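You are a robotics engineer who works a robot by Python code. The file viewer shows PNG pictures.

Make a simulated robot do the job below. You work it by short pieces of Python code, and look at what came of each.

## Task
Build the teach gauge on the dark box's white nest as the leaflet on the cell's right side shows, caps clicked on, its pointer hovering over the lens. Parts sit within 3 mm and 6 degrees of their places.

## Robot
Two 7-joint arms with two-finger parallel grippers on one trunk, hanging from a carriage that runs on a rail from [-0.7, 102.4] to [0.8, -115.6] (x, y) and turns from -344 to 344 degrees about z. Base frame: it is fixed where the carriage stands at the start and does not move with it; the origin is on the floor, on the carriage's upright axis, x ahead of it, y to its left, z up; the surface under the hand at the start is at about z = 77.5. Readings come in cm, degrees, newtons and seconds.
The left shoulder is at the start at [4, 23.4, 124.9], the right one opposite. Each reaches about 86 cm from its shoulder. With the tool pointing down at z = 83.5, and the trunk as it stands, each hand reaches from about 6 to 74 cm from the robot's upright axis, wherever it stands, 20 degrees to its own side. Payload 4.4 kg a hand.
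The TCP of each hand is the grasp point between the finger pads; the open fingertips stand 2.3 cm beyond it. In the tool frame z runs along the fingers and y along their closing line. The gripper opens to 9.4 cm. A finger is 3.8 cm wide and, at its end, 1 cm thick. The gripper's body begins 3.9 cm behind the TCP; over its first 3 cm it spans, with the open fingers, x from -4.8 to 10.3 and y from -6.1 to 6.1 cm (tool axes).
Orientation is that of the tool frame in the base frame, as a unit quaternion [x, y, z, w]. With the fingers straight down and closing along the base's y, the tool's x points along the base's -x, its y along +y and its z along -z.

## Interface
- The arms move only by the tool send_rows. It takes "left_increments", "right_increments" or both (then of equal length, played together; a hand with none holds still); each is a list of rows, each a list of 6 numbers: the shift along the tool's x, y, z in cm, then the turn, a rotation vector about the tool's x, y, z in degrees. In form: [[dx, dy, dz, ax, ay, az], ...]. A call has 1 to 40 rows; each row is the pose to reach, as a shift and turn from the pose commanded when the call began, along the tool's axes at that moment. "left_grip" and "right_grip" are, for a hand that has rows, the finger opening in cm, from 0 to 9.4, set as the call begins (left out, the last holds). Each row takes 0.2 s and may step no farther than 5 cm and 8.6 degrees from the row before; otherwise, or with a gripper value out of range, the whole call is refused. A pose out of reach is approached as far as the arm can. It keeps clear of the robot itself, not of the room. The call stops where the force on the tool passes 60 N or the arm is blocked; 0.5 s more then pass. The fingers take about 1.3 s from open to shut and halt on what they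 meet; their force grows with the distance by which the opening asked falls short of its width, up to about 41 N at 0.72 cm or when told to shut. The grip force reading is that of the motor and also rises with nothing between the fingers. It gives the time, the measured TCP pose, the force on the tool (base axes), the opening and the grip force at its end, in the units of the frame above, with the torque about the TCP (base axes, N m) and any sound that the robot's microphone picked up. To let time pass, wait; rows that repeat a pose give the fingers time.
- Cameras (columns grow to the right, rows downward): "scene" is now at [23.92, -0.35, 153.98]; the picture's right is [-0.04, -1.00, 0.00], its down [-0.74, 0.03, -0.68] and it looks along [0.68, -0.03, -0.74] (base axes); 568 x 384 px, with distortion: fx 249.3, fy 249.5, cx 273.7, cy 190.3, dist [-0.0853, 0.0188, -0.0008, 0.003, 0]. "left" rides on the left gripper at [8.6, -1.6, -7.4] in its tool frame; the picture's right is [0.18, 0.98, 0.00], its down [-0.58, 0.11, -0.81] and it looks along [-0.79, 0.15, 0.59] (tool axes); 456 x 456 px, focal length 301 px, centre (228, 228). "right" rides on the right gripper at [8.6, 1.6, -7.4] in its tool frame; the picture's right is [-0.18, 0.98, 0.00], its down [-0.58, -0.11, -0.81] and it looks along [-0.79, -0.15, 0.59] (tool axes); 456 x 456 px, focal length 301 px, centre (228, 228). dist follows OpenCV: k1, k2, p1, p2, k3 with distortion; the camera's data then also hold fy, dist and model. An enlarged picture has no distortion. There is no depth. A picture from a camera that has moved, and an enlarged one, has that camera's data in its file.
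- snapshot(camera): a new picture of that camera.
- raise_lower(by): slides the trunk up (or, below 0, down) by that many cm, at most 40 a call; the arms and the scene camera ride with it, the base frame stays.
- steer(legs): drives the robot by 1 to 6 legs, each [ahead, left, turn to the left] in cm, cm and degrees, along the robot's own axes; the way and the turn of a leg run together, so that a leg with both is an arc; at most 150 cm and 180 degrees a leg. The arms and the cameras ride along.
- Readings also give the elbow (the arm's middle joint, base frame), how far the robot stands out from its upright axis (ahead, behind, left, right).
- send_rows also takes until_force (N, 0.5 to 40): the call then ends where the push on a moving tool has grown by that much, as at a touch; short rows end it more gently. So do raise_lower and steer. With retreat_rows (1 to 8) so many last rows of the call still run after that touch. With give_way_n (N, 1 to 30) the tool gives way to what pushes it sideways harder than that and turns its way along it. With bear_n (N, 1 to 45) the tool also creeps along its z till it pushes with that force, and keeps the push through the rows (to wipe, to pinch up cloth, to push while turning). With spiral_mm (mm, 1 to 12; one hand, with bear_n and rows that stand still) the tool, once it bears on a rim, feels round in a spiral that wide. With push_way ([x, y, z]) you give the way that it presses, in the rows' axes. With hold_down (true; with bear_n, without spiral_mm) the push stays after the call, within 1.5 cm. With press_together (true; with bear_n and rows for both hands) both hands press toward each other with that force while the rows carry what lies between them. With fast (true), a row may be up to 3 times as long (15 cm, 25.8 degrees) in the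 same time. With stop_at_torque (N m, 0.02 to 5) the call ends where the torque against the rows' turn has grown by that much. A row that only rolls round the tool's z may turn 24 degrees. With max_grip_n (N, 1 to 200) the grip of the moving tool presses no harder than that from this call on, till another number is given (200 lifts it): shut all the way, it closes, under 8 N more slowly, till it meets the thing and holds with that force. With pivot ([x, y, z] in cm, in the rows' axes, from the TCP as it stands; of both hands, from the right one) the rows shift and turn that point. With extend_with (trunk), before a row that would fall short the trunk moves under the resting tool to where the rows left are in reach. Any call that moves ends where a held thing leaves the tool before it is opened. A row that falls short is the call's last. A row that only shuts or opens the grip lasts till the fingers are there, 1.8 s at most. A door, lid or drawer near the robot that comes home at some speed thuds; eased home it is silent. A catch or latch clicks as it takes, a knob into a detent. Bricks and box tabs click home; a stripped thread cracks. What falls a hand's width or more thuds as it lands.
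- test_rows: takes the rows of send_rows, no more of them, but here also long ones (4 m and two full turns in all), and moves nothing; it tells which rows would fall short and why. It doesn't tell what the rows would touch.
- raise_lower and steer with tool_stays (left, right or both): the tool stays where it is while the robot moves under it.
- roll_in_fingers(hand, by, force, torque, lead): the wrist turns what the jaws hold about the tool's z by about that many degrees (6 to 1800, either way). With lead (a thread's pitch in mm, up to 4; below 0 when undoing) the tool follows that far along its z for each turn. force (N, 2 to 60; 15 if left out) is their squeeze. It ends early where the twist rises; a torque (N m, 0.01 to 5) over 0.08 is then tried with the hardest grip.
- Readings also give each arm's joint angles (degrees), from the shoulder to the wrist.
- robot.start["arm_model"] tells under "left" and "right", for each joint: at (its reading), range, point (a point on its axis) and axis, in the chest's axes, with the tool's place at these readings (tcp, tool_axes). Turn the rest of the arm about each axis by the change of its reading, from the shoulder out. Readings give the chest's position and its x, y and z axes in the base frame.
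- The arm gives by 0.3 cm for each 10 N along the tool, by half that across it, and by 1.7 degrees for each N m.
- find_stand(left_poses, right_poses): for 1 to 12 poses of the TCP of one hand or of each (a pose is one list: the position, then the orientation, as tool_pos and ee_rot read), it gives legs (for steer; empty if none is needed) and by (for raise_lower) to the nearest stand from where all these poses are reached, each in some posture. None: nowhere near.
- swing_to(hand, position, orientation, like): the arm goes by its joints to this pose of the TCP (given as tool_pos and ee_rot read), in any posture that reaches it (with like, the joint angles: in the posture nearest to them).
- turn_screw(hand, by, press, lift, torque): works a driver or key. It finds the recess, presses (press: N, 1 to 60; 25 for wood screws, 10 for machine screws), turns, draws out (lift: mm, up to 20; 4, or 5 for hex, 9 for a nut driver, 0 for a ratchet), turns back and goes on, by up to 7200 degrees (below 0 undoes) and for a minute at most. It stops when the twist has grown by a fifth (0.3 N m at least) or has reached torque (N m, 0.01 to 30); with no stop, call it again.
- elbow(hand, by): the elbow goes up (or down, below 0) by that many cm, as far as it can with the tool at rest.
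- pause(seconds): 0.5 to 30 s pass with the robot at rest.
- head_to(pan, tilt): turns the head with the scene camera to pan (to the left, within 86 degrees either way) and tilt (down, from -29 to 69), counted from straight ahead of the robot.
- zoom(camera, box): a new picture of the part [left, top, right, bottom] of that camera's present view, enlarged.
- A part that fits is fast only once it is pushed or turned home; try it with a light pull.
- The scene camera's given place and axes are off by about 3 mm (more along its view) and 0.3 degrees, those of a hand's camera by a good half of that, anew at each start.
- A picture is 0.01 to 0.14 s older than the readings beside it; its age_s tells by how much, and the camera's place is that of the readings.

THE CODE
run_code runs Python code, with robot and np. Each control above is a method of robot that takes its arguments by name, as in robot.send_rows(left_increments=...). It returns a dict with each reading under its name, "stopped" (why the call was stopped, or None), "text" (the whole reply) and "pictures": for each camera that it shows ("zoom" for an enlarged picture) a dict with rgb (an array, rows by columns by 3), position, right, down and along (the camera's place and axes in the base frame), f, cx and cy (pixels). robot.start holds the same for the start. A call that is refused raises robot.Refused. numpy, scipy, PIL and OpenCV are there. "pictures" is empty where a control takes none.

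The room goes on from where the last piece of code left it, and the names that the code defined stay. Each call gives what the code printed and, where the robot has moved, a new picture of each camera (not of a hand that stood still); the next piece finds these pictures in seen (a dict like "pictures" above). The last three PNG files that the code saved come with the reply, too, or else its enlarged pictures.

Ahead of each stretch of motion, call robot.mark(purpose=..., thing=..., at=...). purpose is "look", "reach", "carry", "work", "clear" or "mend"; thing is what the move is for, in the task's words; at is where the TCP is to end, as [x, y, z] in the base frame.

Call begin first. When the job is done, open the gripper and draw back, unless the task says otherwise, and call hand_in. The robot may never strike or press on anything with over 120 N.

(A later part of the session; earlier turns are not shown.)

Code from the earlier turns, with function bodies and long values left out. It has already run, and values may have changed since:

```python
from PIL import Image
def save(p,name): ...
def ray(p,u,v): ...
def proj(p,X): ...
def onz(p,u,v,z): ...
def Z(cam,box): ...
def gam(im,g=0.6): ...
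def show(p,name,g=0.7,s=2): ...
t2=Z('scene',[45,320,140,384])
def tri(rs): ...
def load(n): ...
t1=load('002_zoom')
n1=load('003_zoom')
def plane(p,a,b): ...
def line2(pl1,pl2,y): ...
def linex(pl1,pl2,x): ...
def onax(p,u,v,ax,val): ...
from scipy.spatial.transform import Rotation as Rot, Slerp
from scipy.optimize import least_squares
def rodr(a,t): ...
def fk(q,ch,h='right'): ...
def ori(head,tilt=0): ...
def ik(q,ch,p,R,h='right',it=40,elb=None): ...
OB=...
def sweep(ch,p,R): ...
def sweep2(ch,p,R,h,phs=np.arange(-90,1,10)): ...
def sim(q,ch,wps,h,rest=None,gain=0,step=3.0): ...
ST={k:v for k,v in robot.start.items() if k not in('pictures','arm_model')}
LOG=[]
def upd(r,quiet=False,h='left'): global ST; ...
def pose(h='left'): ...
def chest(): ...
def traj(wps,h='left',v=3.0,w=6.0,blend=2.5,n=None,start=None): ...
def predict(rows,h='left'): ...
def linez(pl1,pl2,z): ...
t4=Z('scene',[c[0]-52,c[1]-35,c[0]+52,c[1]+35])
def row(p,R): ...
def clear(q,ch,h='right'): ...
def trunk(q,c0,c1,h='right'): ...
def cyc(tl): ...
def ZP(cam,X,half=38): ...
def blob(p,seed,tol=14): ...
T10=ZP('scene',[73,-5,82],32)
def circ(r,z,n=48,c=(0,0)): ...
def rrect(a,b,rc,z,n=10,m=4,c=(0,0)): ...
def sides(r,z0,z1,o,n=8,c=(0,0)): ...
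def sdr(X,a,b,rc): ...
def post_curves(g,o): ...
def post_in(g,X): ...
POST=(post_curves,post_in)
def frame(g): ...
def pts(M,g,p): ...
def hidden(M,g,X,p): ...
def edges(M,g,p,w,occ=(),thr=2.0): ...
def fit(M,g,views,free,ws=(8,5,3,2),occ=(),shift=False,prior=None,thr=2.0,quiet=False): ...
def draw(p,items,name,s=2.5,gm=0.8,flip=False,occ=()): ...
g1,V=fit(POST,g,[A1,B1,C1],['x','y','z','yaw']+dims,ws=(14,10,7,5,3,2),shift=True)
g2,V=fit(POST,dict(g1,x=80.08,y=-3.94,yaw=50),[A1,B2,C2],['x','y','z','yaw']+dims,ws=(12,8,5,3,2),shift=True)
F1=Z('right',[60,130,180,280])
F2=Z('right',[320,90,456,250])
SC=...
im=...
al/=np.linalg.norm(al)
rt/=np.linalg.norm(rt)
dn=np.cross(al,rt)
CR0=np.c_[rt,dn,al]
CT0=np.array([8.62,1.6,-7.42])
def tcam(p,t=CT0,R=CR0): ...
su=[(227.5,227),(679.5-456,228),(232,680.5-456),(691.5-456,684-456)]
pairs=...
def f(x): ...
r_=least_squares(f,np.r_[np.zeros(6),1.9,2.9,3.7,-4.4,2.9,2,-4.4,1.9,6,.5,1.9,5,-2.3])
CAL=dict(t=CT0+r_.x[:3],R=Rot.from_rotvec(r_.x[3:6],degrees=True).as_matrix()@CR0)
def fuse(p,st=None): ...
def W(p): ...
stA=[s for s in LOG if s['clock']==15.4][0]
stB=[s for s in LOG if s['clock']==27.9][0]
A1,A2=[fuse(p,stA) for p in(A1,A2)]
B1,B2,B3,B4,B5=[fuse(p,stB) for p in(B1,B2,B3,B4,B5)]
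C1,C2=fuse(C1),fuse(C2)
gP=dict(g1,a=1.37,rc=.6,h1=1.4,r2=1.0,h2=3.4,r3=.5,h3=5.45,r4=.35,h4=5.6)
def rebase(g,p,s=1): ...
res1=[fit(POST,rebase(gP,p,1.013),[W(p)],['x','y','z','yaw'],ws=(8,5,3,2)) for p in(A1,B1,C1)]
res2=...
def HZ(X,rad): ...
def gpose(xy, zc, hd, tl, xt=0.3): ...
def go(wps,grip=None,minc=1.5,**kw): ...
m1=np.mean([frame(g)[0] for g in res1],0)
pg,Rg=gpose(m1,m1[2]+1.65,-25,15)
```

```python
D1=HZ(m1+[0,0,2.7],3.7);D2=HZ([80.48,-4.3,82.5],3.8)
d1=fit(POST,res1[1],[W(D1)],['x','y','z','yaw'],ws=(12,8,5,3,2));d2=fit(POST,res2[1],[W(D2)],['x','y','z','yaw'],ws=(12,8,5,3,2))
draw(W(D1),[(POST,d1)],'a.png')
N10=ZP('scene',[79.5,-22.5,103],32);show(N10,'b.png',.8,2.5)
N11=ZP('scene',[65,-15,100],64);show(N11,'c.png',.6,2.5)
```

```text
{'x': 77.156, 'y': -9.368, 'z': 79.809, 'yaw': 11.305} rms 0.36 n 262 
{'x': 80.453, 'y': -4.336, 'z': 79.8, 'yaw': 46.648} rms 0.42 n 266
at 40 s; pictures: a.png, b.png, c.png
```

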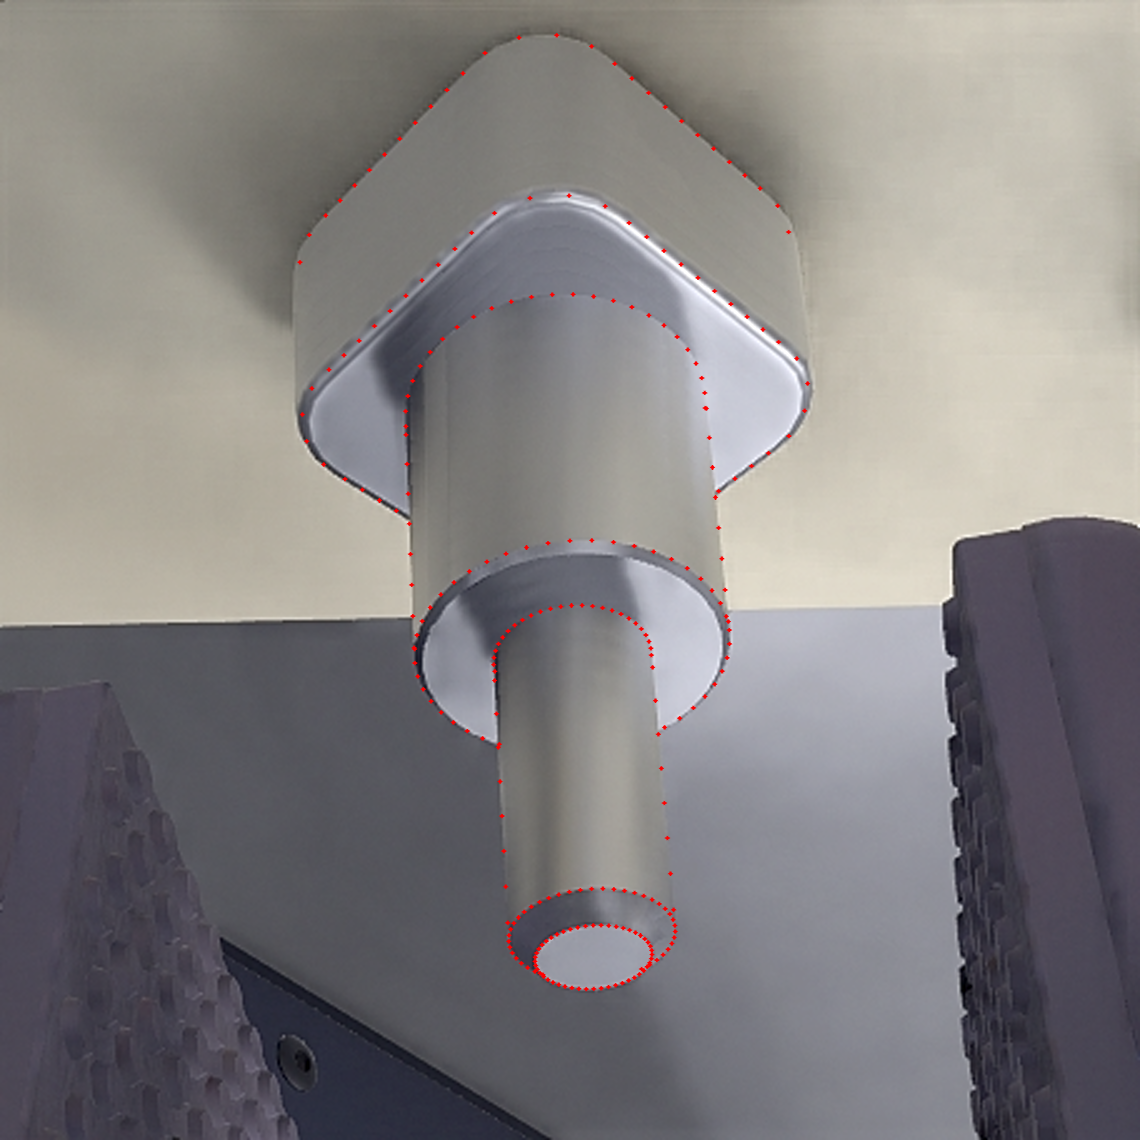

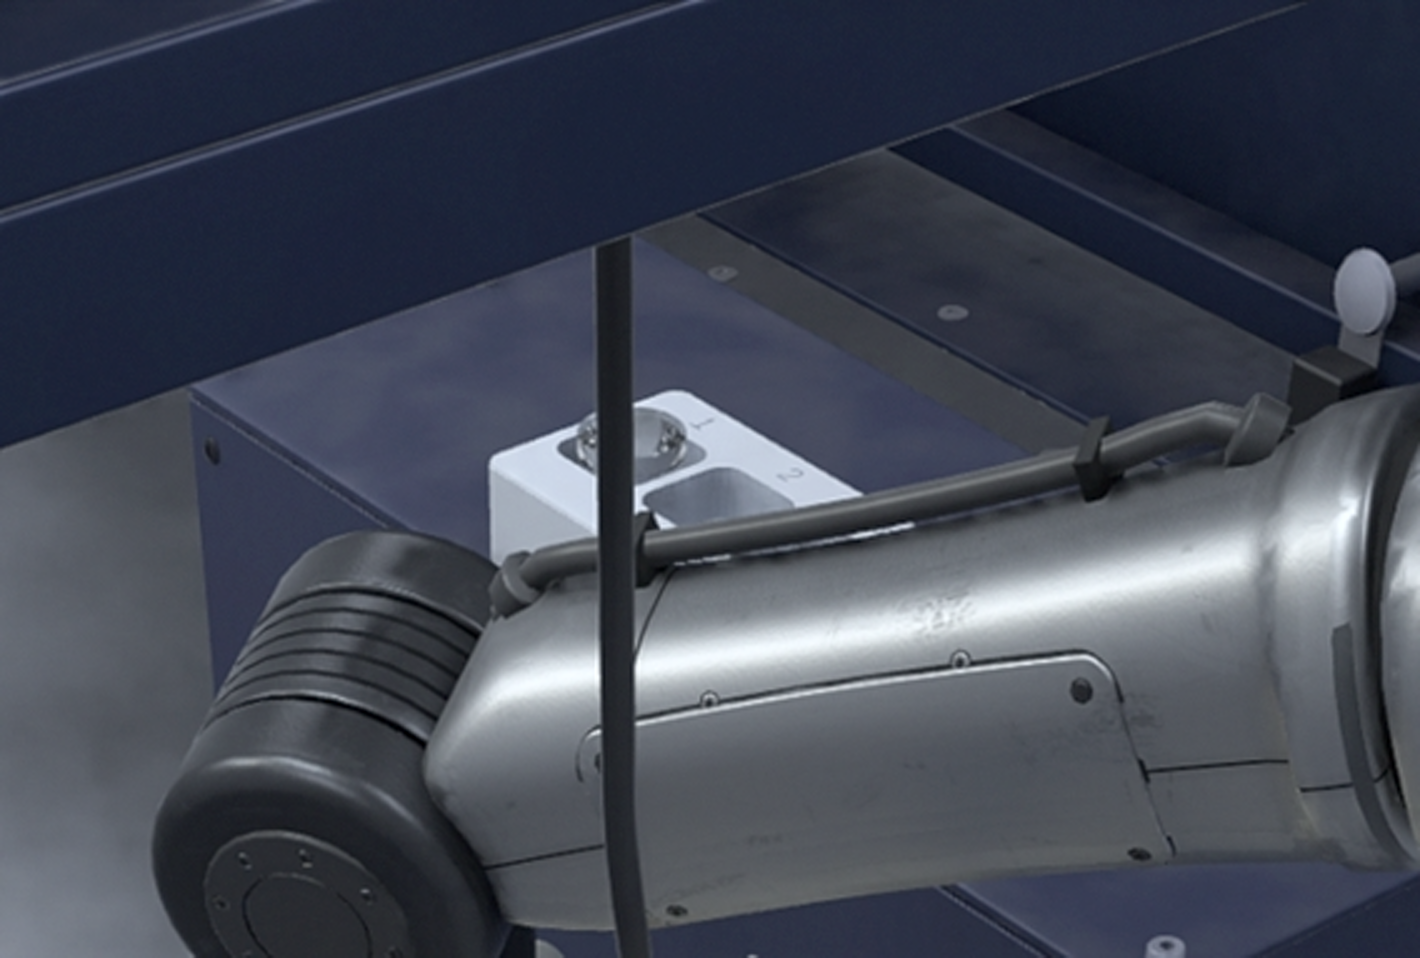

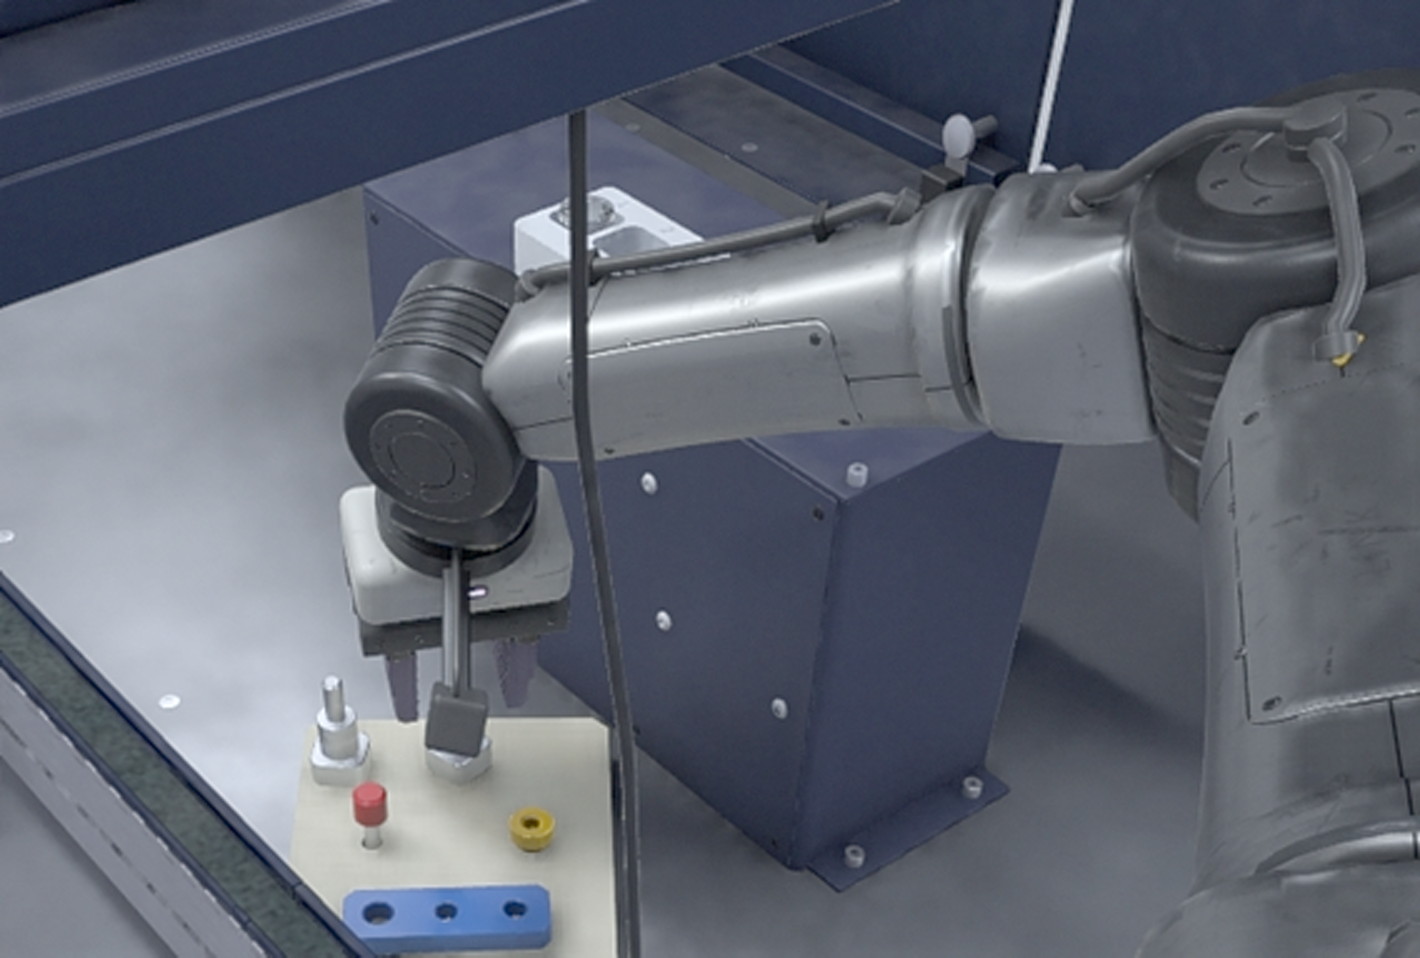

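```python
def grip(w,n=1,**kw): return upd(robot.send_rows(right_increments=[[0]*6]*n,right_grip=w,**kw),h='right')
pg,Rg=gpose([77.16,-9.36],79.81+1.6,-25,15)
go([(pg,Rg)],v=1.2,start=(D1['tp'],D1['tR']))
grip(0)
E1=HZ([77.16,-9.36,82.5],3.7);e1=fit(POST,d1,[W(E1)],['x','y','z','yaw','rx','ry'],ws=(8,5,3,2));draw(W(E1),[(POST,e1)],'a.png')
N12=ZP('scene',[79.5,-22.5,103],32);show(N12,'b.png',.8,2.5)
```

```text
pred right [ 45.3  -17.52 113.61] [ 69.1  98.  -96.5  79.7  84.3 -55.1  58.2] ('box', 3.3) 0.0
t=41.7 right p=[76.84 -9.26 84.24] hd=-25.1 tilt=15.1 roll=-0.1 F=[-0.8, 0.9, -0.6] M=[0.0, 0.02, 0.01] w=4.24 g=0.1 elb=[45.39, -17.48, 113.52] q=[68.4, 98.4, -95.9, 80.0, 84.0, -55.0, 58.4] stop=None
    ["right joints allow a turn about the tool's z of: [110.0, -230.0]", 'stops so far: 1']
t=42.9 right p=[76.83 -9.28 84.25] hd=-24.9 tilt=15.3 roll=0.1 F=[0.0, 0.3, 0.4] M=[0.0, 0.01, -0.01] w=1.85 g=40.9 elb=[45.39, -17.48, 113.52] q=[68.4, 98.4, -95.9, 80.0, 84.0, -55.0, 58.4] stop=None
    ['left_mean force: [0.21, -0.1, -0.1]', 'right_mean force: [-0.02, -0.11, 0.05]', "right joints allow a turn about the tool's z of: [110.0, -230.0]", 'stops so far: 1']
Traceback (most recent call last):
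  File "code48", line 5, in <module>
    E1=HZ([77.16,-9.36,82.5],3.7);e1=fit(POST,d1,[W(E1)],['x','y','z','yaw','rx','ry'],ws=(8,5,3,2));draw(W(E1),[(POST,e1)],'a.png')
                                     ~~~^^^^^^^^^^^^^^^^^^^^^^^^^^^^^^^^^^^^^^^^^^^^^^^^^^^^^^^^^^^^
  File "code43", line 55, in fit
    r=least_squares(f,np.r_[[g[k] for k in free],sh.ravel() if shift else []],x_scale=[10 if k in('yaw','rx','ry') else .2 for k in free]+[.2]*(sh.size*shift),max_nfev=30);f(r.x)
                             ~^^^
KeyError: 'rx'
at 43 s; pictures: scene, right, 098_zoom.png
```

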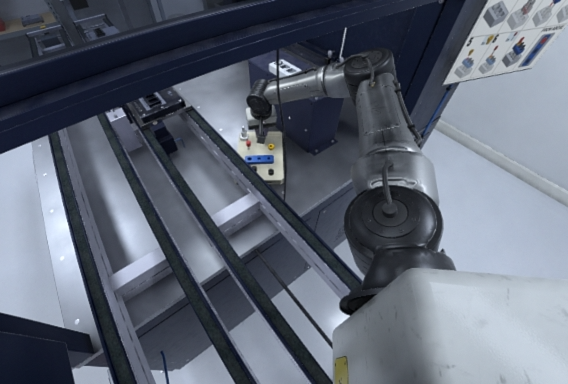

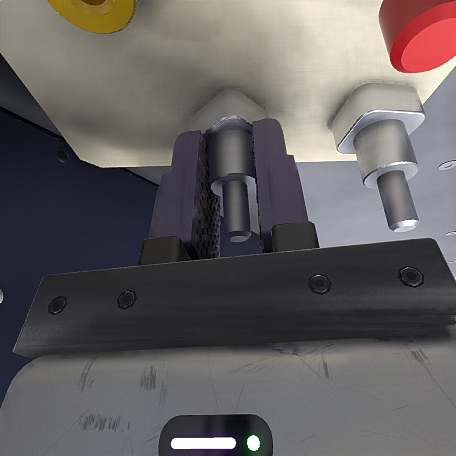

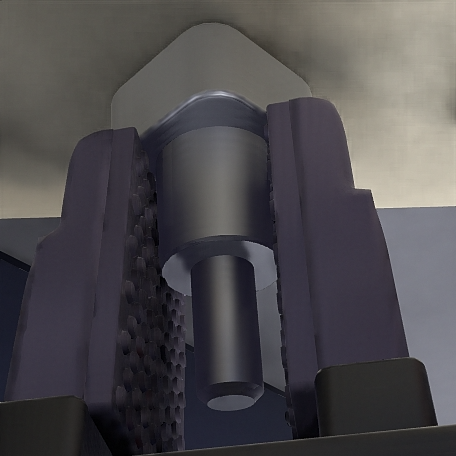

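```python
def fingers(p,w=None):
    w=ST['right_width'] if w is None else w
    def ins(g,X):
        Y=(X-p['tp'])@p['tR'];ay=np.abs(Y[...,1]);return ((np.abs(Y[...,0])<1.95)&(Y[...,2]<2.36)&(ay>w/2-.03)&(ay<w/2+1.25))|((Y[...,2]<-3.85)&(np.abs(Y[...,0])<2.7))
    return ((None,ins),dict(x=0,y=0,z=0))
for g_ in (d1,d2):g_.update(rx=0,ry=0)
e1=fit(POST,d1,[W(E1)],['x','y','z','yaw','rx','ry'],ws=(8,5,3,2),occ=[fingers(E1)],thr=1);draw(W(E1),[(POST,e1)],'a.png',gm=.6,occ=[fingers(E1)])
N12=ZP('scene',[79.5,-22.5,103],32);show(N12,'b.png',.8,2.5)
print('scene check',proj(T10,[[77.17,-9.35,85.41],[80.47,-4.31,85.41]])*2.5)
```

```text
{'x': 77.125, 'y': -9.501, 'z': 79.848, 'yaw': 10.703, 'rx': -0.053, 'ry': -0.121} rms 0.39 n 196 
scene check [[762.92 215.3 ]
 [512.55 227.07]]
at 43 s; pictures: a.png, b.png
```

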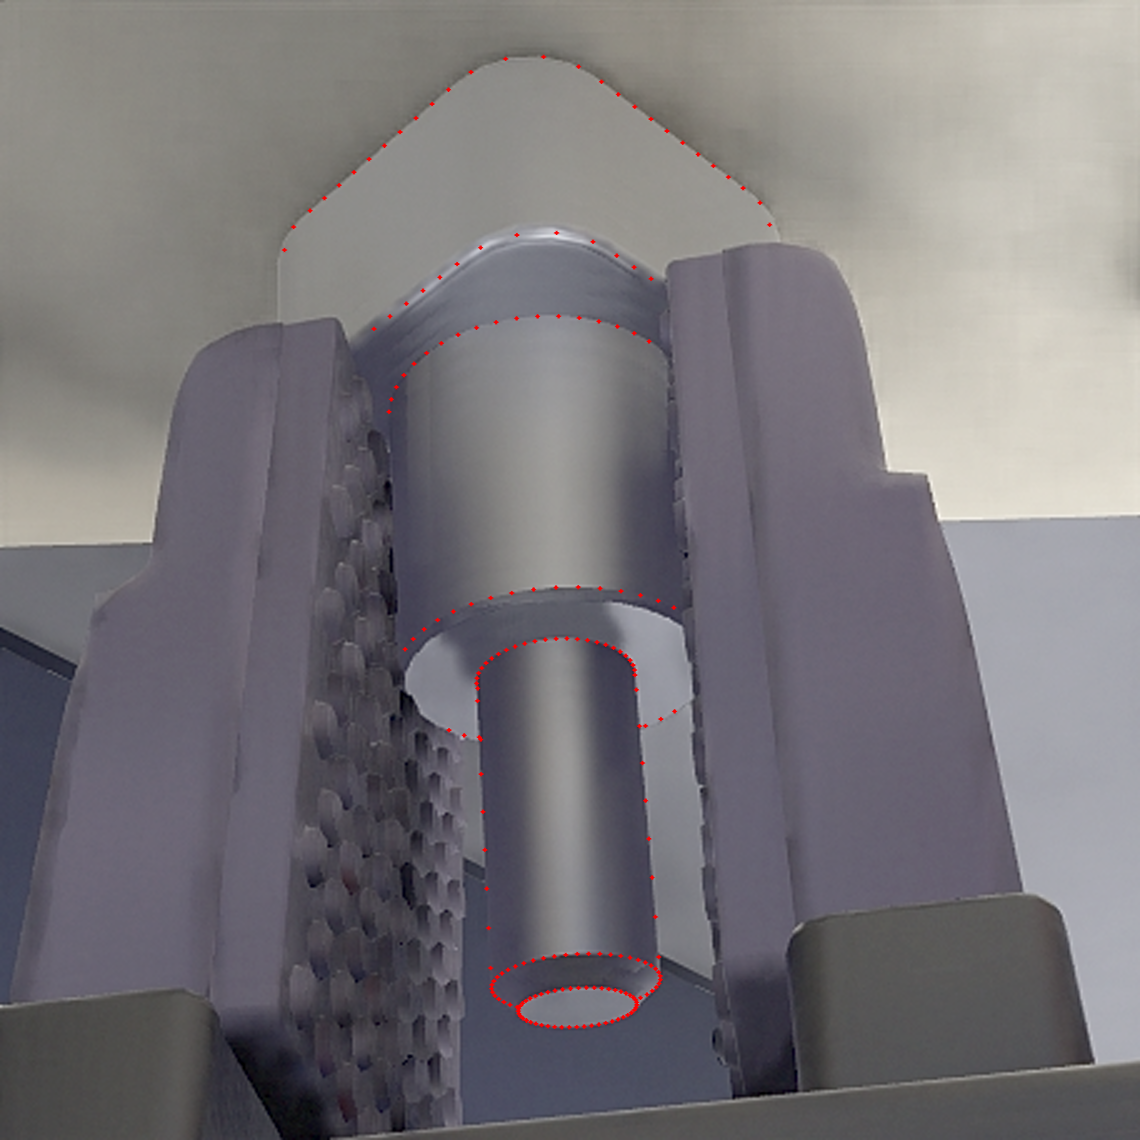

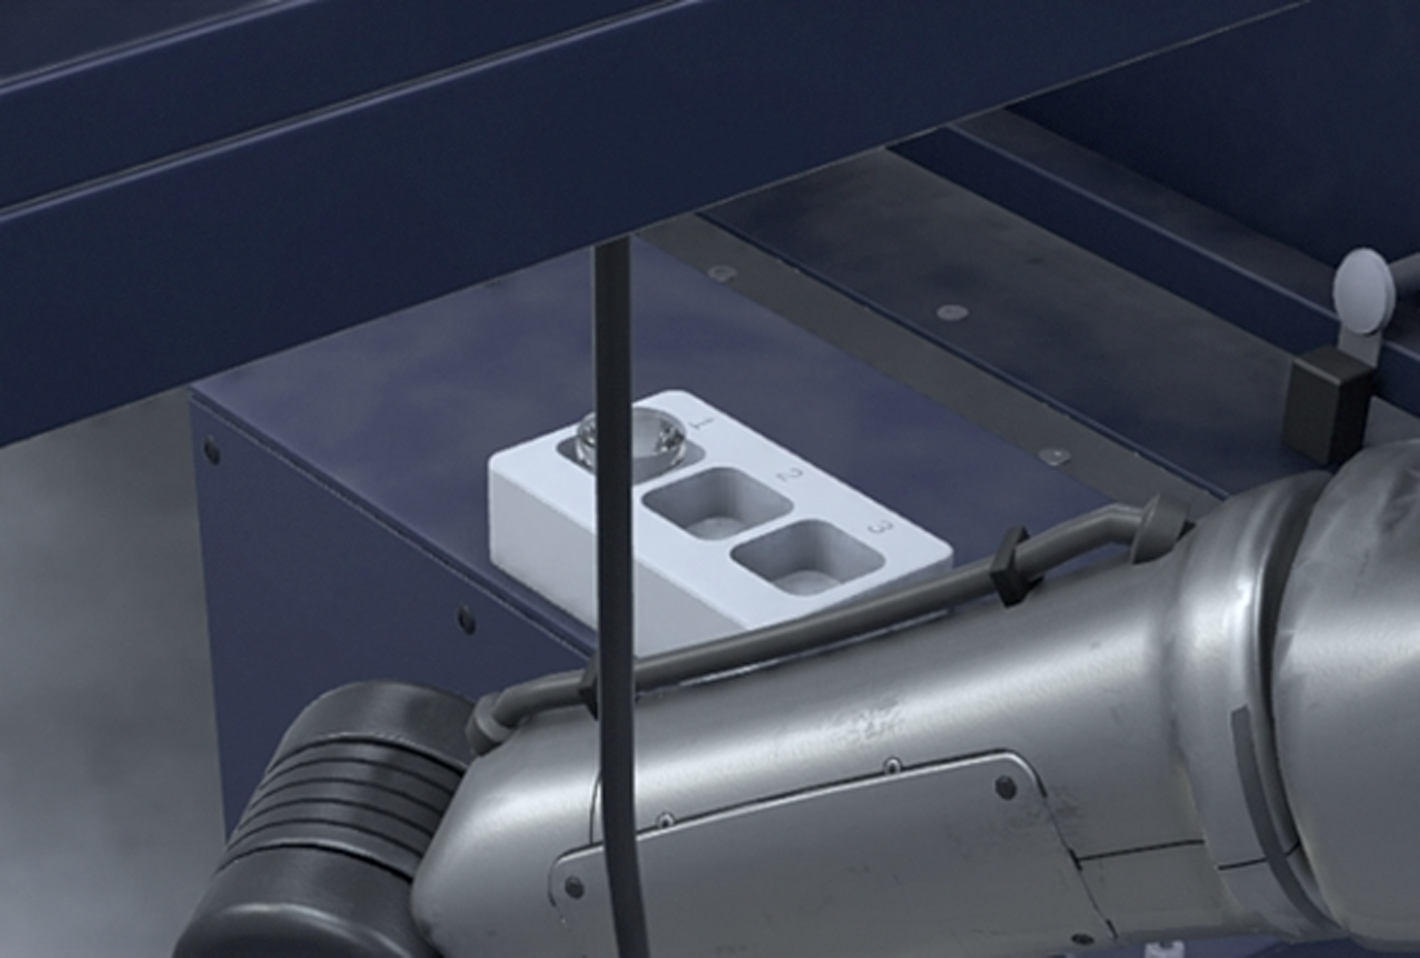

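```python
Pptr=tri([ray(W(A1),1033/2.5,335/2.5),ray(W(B3),984/2.5,356/2.5)])[0];Pbush=tri([ray(W(A2),158/2.5,585/2.5),ray(W(B3),173/2.5,154/2.5)])[0];print(Pptr,Pbush)
p1t=[77.17,-9.35,85.41];p2t=[80.47,-4.31,85.41]
obs=[(T10,(787/2.5,181/2.5),p1t),(T10,(535/2.5,193/2.5),p2t),(T10,(947/2.5,485/2.5),Pbush),(T10,(612/2.5,423/2.5),Pptr),(t4,(972/2.5,131/2.5),p1t),(t4,(927/2.5,459/2.5),Pbush),(t4,(690/2.5,244/2.5),Pptr),(t1,(321,158.5),Pbush),(t1,(241,99),Pptr),(t2,(473/2,355/2),p1t),(t2,(701/2,581/2),Pbush)]
def SW(p,x=None):
    x=SX if x is None else x;R=np.c_[p['right'],p['down'],p['along']];R2=R@Rot.from_rotvec(x[3:],degrees=True).as_matrix()
    return dict(p,position=np.array(p['position'])+R@x[:3],right=R2[:,0],down=R2[:,1],along=R2[:,2])
r_=least_squares(lambda x:np.r_[np.concatenate([(proj(SW(p,x),X)[0]-u)/1.5 for p,u,X in obs]),x[:3]/[.3,.3,.5],x[3:]/.3],np.zeros(6));SX=r_.x;print(SX,r_.fun)
print(tri([ray(SW(n1),215,175),ray(SW(N12),490/2.5,460/2.5)]),tri([ray(SW(n1),301,174),ray(SW(N12),678/2.5,390/2.5)]))
def nest_curves(g,o):
    c=[rrect(g['L'],g['B'],g['ro'],-g['co'],n=24)]+[rrect(g['pa'],g['pa'],g['pr'],0.0,c=(k*g['pitch'],0)) for k in g.get('ks',(-1,0))]
    if g.get('floor'):c+=[rrect(g['pb'],g['pb'],g['pr']-g['pa']+g['pb'],-g['pd'],c=(k*g['pitch'],0)) for k in g.get('ks',(-1,0))]
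    return c
def nest_in(g,X):
    m=(X[...,2]<-.06)&(X[...,2]>-2.5)&(sdr(X,g['L'],g['B'],g['ro'])<-.06)
    for k in(-1,0,1):m&=sdr(X-[k*g['pitch'],0,0],g['pa'],g['pa'],g['pr'])>.01
    return m|((np.linalg.norm(X[...,:2]-[g['pitch'],0],axis=-1)<1.35)&(X[...,2]<.55)&(X[...,2]>-.5))
NEST=(nest_curves,nest_in)
zz=tri([ray(SW(n1),215,175),ray(SW(N12),490/2.5,460/2.5)])[0][2]
a,b=onz(SW(N12),717/2.5,503/2.5,zz),onz(SW(N12),808/2.5,557/2.5,zz);print(a,b)
gN=dict(x=a[0],y=a[1],z=zz,yaw=0,L=5.3,B=3,ro=.4,co=.0,pa=1.45,pr=.6,pitch=3.3,pb=1.42,pd=1.2,rx=0,ry=0)
gN=fit(NEST,gN,[SW(N12)],['x','y','yaw','L','B','pa','pr','pitch'],ws=(5,3,2));draw(SW(N12),[(NEST,gN)],'a.png')
```

```text
[74.88 -2.56 83.03] [70.26 -8.88 80.93]
[-0.26  0.07  0.65 -0.33 -0.15 -0.2 ] [-0.52  0.45 -0.65  0.23 -0.8   0.95 -0.7   0.68  0.7  -0.13  1.   -0.37
  0.85 -0.53  0.23 -0.43  0.2  -0.16 -1.09 -0.67  0.82 -0.05 -0.88  0.24
  1.31 -1.09 -0.51 -0.65]
(array([ 85.5 , -19.57, 101.49]), [0.09, 0.09]) (array([ 85.75, -25.56, 101.3 ]), [0.017, 0.017])
[ 80.45 -22.5  101.49] [ 77.21 -22.55 101.49]
{'x': 80.414, 'y': -22.48, 'yaw': 0.842, 'L': 5.161, 'B': 2.994, 'pa': 1.432, 'pr': 0.638, 'pitch': 3.211} rms 0.40 n 213
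at 43 s; pictures: a.png
```

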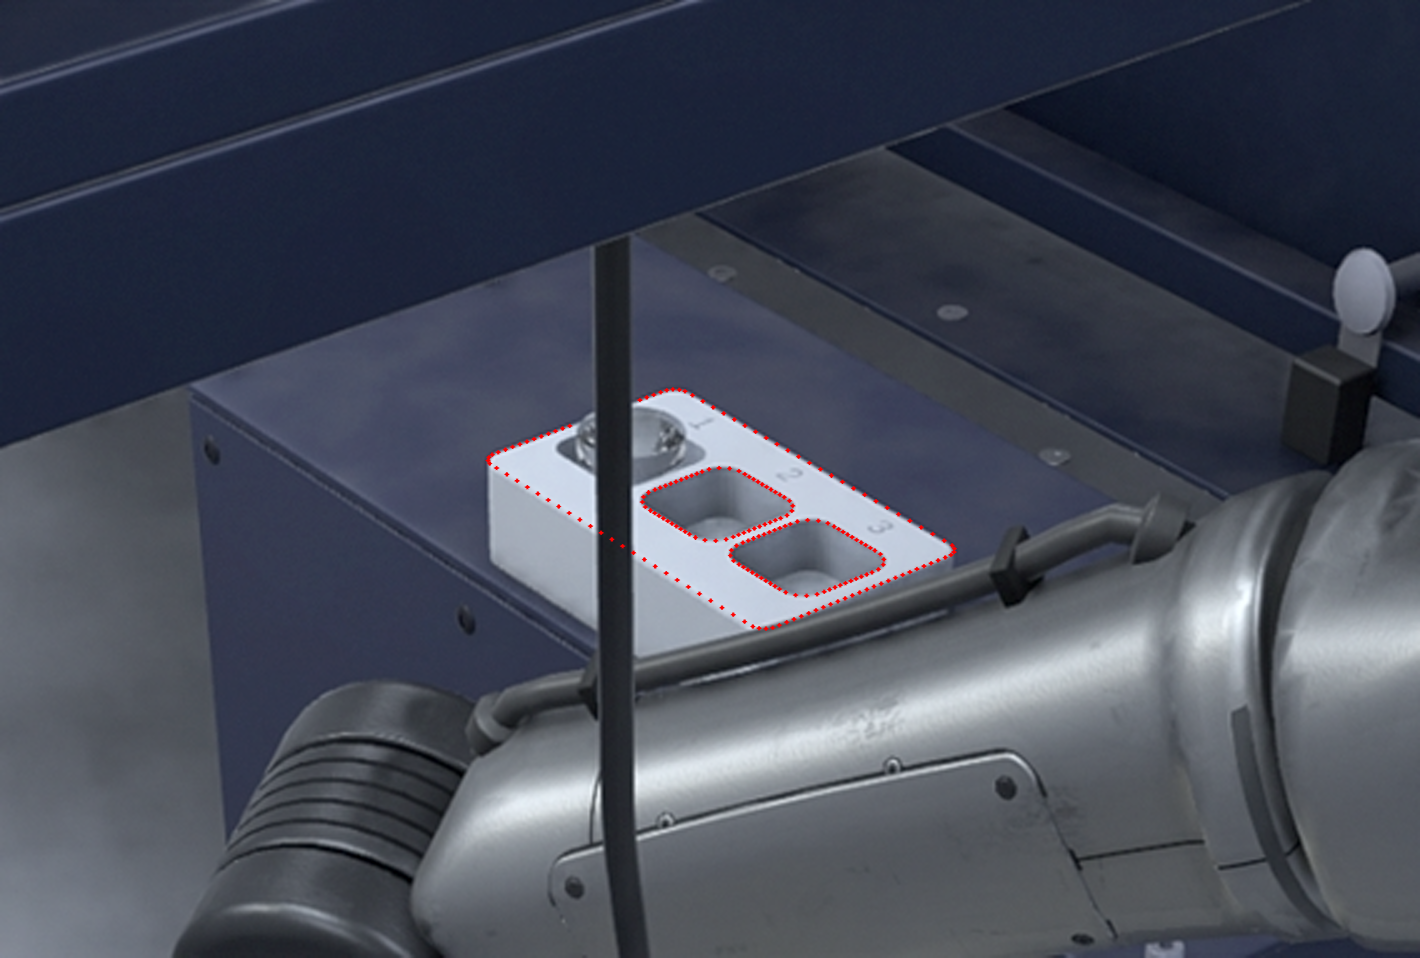

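```python
OB['box']=([61.5,-33,70],[99,-18.8,99.8])
def intool(g,p):
    t,R=frame(g);return p['tR'].T@(t-p['tp']),p['tR'].T@R
def toolfor(held,pos,yaw):
    Rt=rodr([0,0,1],np.radians(yaw))@held[1].T;return np.array(pos,float)-Rt@held[0],Rt
held=intool(dict(e1,rx=0,ry=0),E1);print(held[0])
pt,Rt=toolfor(held,[80.41,-22.48,101.5+2.5],0.8);print(pt)
robot.mark(purpose='carry',thing='first post into the middle pocket of the nest',at=list(pt-[0,0,3.8]))
p0,R0_=pose('right')
go([(p0+[0,-.3,16],ori(-28,15)),([77.6,-12,109],ori(-31,15)),(pt,Rt)],v=2.6)
G1=HZ([80,-22.5,103.5],6);show(G1,'a.png',.8,2.5)
```

```text
[ 0.8  -0.03  4.26]
[ 80.14 -22.26 108.32]
pred right [ 45.2  -17.53 115.24] [ 78.6  98.  -59.4  54.1  70.7 -94.   34.7] ('box', 3.2) 0.0
t=47.1 right p=[ 80.41 -22.17 108.18] hd=-34.8 tilt=14.9 roll=-0.0 F=[0.4, 0.5, -0.5] M=[-0.01, 0.02, -0.05] w=1.85 g=40.8 elb=[45.59, -17.64, 114.93] q=[77.4, 97.8, -58.6, 53.4, 70.9, -94.0, 34.3] stop=None
    ["right joints allow a turn about the tool's z of: [130.0, -200.0]", 'stops so far: 1']
at 47 s; pictures: scene, right, a.png
```

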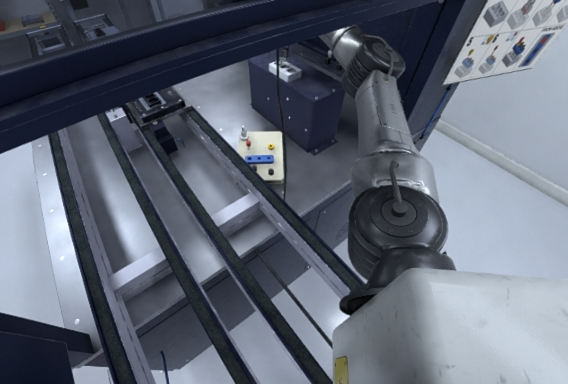

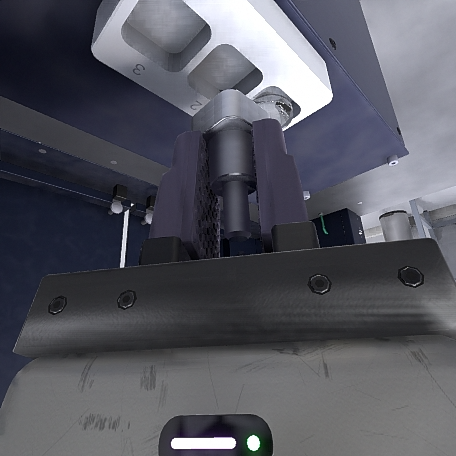

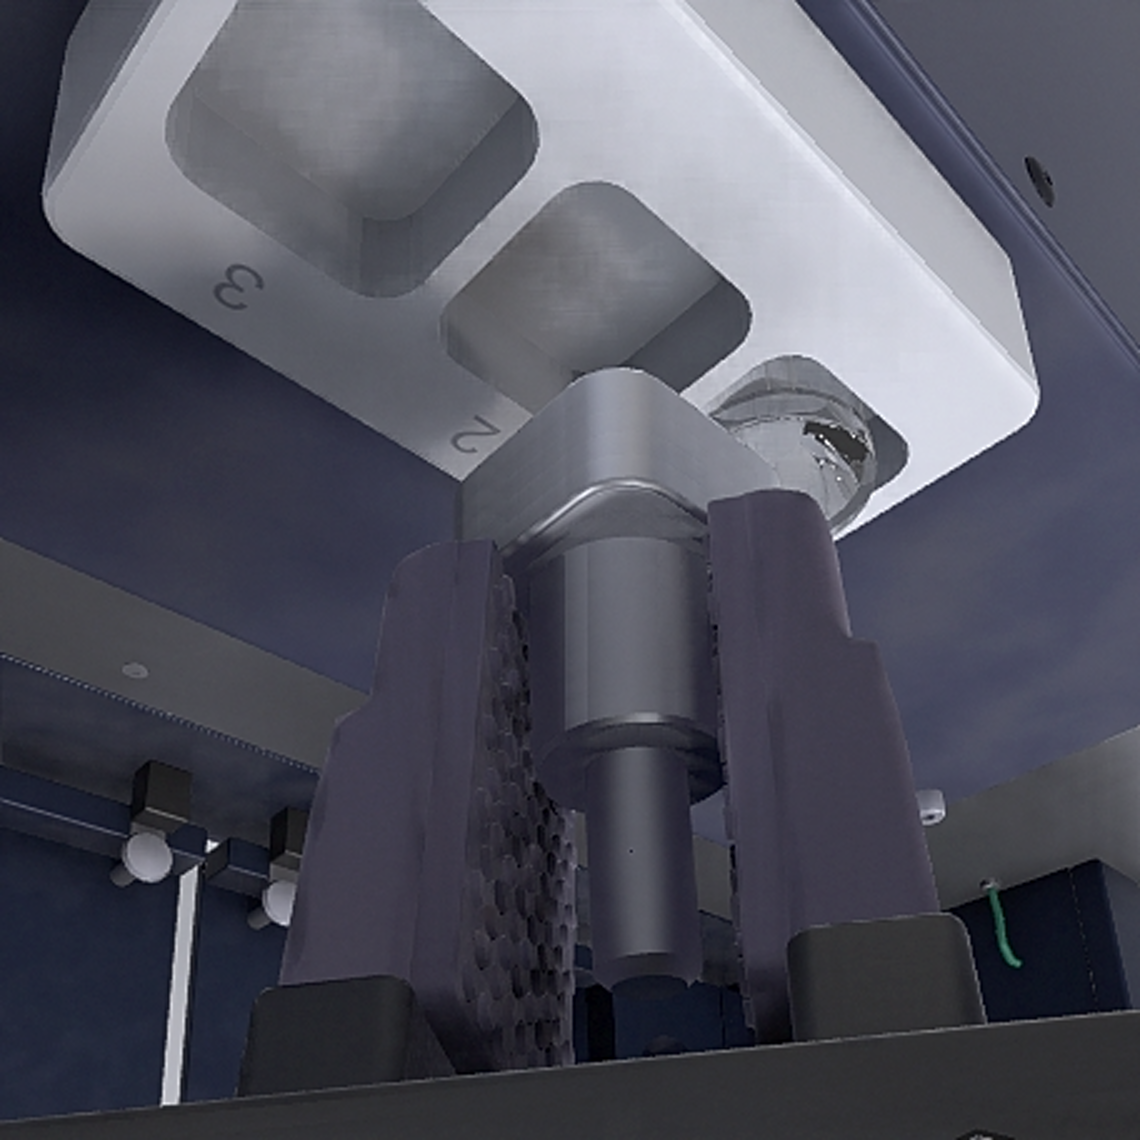

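```python
def poly(V,z,n=10):
    V=np.array(V,float);P=[];T=[]
    for a,b in zip(V,np.roll(V,-1,0)):
        m=max(2,int(np.linalg.norm(b-a)*n/3));s=(np.arange(m)+.5)/m;P.append(np.c_[a+s[:,None]*(b-a),np.full(m,z)]);T.append(np.tile(np.r_[(b-a)/np.linalg.norm(b-a),0],(m,1)))
    return np.vstack(P),np.vstack(T)
def bridge_curves(g,o):
    a,b,B,c=g['L1'],g['L2'],g['B'],g['c'];V=[(b,B-c),(b-c,B),(-a+c,B),(-a,B-c),(-a,c-B),(c-a,-B),(b-c,-B),(b,c-B)];p=g['pitch']
    return [poly(V,g['h']-.02),poly(V,0.02)]+[circ(r+g['ch'],g['h'],36,(x,0)) for x,r in((-p,g['rs']),(0,g['rs']),(p,g['rb']))]+[circ(r,g['h']-g['ch'],36,(x,0)) for x,r in((-p,g['rs']),(0,g['rs']),(p,g['rb']))]
def bridge_in(g,X):
    m=(X[...,2]>0.03)&(X[...,2]<g['h']-.04)&(X[...,0]>-g['L1']+.01)&(X[...,0]<g['L2']-.01)&(np.abs(X[...,1])<g['B']-.01)&(np.maximum(X[...,0]-g['L2'],-X[...,0]-g['L1'])+np.abs(X[...,1])-g['B']<-g['c']-.01)
    for x,r in((-g['pitch'],g['rs']),(0,g['rs']),(g['pitch'],g['rb'])):m&=np.linalg.norm(X[...,:2]-[x,0],axis=-1)>r+.005+np.maximum(0,X[...,2]-g['h']+g['ch'])
    return m
BRIDGE=(bridge_curves,bridge_in)
hs=[onz(W(A2),u/2.5,v/2.5,80.81) for u,v in[(457,117),(712,251),(947,375)]];print(hs)
gB=dict(x=hs[1][0],y=hs[1][1],z=79.79,yaw=55,L1=4.8,L2=4.8,B=1.6,c=.5,h=1.0,pitch=3.2,rs=.54,rb=.72,ch=.06,rx=0,ry=0)
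gB=fit(BRIDGE,gB,[W(A2)],['x','y','yaw','L1','L2','B','c','h','pitch','rs','rb','ch'],ws=(8,5,3,2,1.5));draw(W(A2),[(BRIDGE,gB)],'a.png')
def fromtool(g,held,p):
    t=p['tp']+p['tR']@held[0];R=p['tR']@held[1];ax=np.cross([0,0,1],R[:,2]);rv=ax*np.arcsin(np.linalg.norm(ax))/(np.linalg.norm(ax)+1e-12);Rz=Rot.from_rotvec(rv).as_matrix().T@R
    return dict(g,x=t[0],y=t[1],z=t[2],rx=np.degrees(rv[0]),ry=np.degrees(rv[1]),yaw=np.degrees(np.arctan2(Rz[1,0],Rz[0,0])))
n1f=fit(NEST,dict(gN,pitch=3.2,co=.03),[W(G1)],['x','y','z','yaw','L','B','pa','pr','ro'],ws=(10,7,4,2),occ=[fingers(G1),(POST,fromtool(e1,held,G1))])
G2=HZ(frame(fromtool(e1,held,G1))[0]+[0,0,2.7],3.7)
h1=fit(POST,fromtool(e1,held,G2),[W(G2)],['x','y','z','yaw','rx','ry'],ws=(4,3,2),occ=[fingers(G2)],thr=1);print(intool(h1,G2)[0],held[0])
draw(W(G1),[(NEST,dict(n1f,floor=1)),(POST,h1)],'b.png',occ=[fingers(G1)])
S1=ZP('scene',[80,-22.5,103],32);draw(SW(S1),[(NEST,n1f),(POST,h1)],'c.png')
```

```text
[array([65.96, -4.73, 80.81]), array([67.82, -2.05, 80.81]), array([69.68,  0.62, 80.81])]
Traceback (most recent call last):
  File "code52", line 16, in <module>
    gB=fit(BRIDGE,gB,[W(A2)],['x','y','yaw','L1','L2','B','c','h','pitch','rs','rb','ch'],ws=(8,5,3,2,1.5));draw(W(A2),[(BRIDGE,gB)],'a.png')
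  File "code43", line 55, in fit
    r=least_squares(f,np.r_[[g[k] for k in free],sh.ravel() if shift else []],x_scale=[10 if k in('yaw','rx','ry') else .2 for k in free]+[.2]*(sh.size*shift),max_nfev=30);f(r.x)
  File "code43", line 51, in f
    e=((proj(p,pts(M,gg,p)[0][ok])-ue[ok])*nn[ok]).sum(1);c=max(w/3,.7);o.append(np.sign(e)*c*np.sqrt(np.log1p((e/c)**2)))
               ~~~~~~~~~~~~~~^^^^
IndexError: boolean index did not match indexed array along axis 0; size of axis is 376 but size of corresponding boolean axis is 372
at 47 s; pictures: none, as the robot has not moved
```

```python
def poly(V,z,ns=(2,28,2,8,2,28,2,8)):
    V=np.array(V,float);P=[];T=[]
    for a,b,m in zip(V,np.roll(V,-1,0),ns):
        s=(np.arange(m)+.5)/m;P.append(np.c_[a+s[:,None]*(b-a),np.full(m,z)]);T.append(np.tile(np.r_[(b-a)/np.linalg.norm(b-a),0],(m,1)))
    return np.vstack(P),np.vstack(T)
gB=fit(BRIDGE,dict(gB,pitch=3.25),[W(A2)],['x','y','yaw','L1','L2','B','c','h','pitch','rs','rb','ch'],ws=(8,5,3,2,1.5));draw(W(A2),[(BRIDGE,gB)],'a.png')
def fromtool(g,held,p):
    t=p['tp']+p['tR']@held[0];R=p['tR']@held[1];ax=np.cross([0,0,1],R[:,2]);rv=ax*np.arcsin(np.linalg.norm(ax))/(np.linalg.norm(ax)+1e-12);Rz=Rot.from_rotvec(rv).as_matrix().T@R
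    return dict(g,x=t[0],y=t[1],z=t[2],rx=np.degrees(rv[0]),ry=np.degrees(rv[1]),yaw=np.degrees(np.arctan2(Rz[1,0],Rz[0,0])))
n1f=fit(NEST,dict(gN,pitch=3.2,co=.03),[W(G1)],['x','y','z','yaw','L','B','pa','pr','ro'],ws=(10,7,4,2),occ=[fingers(G1),(POST,fromtool(e1,held,G1))])
G2=HZ(frame(fromtool(e1,held,G1))[0]+[0,0,2.7],3.7)
h1=fit(POST,fromtool(e1,held,G2),[W(G2)],['x','y','z','yaw','rx','ry'],ws=(4,3,2),occ=[fingers(G2)],thr=1);print(intool(h1,G2)[0],held[0])
draw(W(G1),[(NEST,dict(n1f,floor=1)),(POST,h1)],'b.png',occ=[fingers(G1)])
S1=ZP('scene',[80,-22.5,103],32);draw(SW(S1),[(NEST,n1f),(POST,h1)],'c.png')
```

```text
{'x': 67.722, 'y': -2.093, 'yaw': 55.216, 'L1': 4.845, 'L2': 4.866, 'B': 1.57, 'c': 0.463, 'h': 1.301, 'pitch': 3.234, 'rs': 0.62, 'rb': 0.799, 'ch': 0.001} rms 0.21 n 305 
{'x': 80.365, 'y': -22.4, 'z': 101.513, 'yaw': 0.368, 'L': 5.09, 'B': 2.975, 'pa': 1.421, 'pr': 0.615, 'ro': 0.568} rms 0.34 n 149 
{'x': 80.543, 'y': -22.404, 'z': 103.744, 'yaw': 1.271, 'rx': -0.122, 'ry': 0.115} rms 0.45 n 190 
[ 0.8  -0.03  4.25] [ 0.8  -0.03  4.26]
at 47 s; pictures: a.png, b.png, c.png
```

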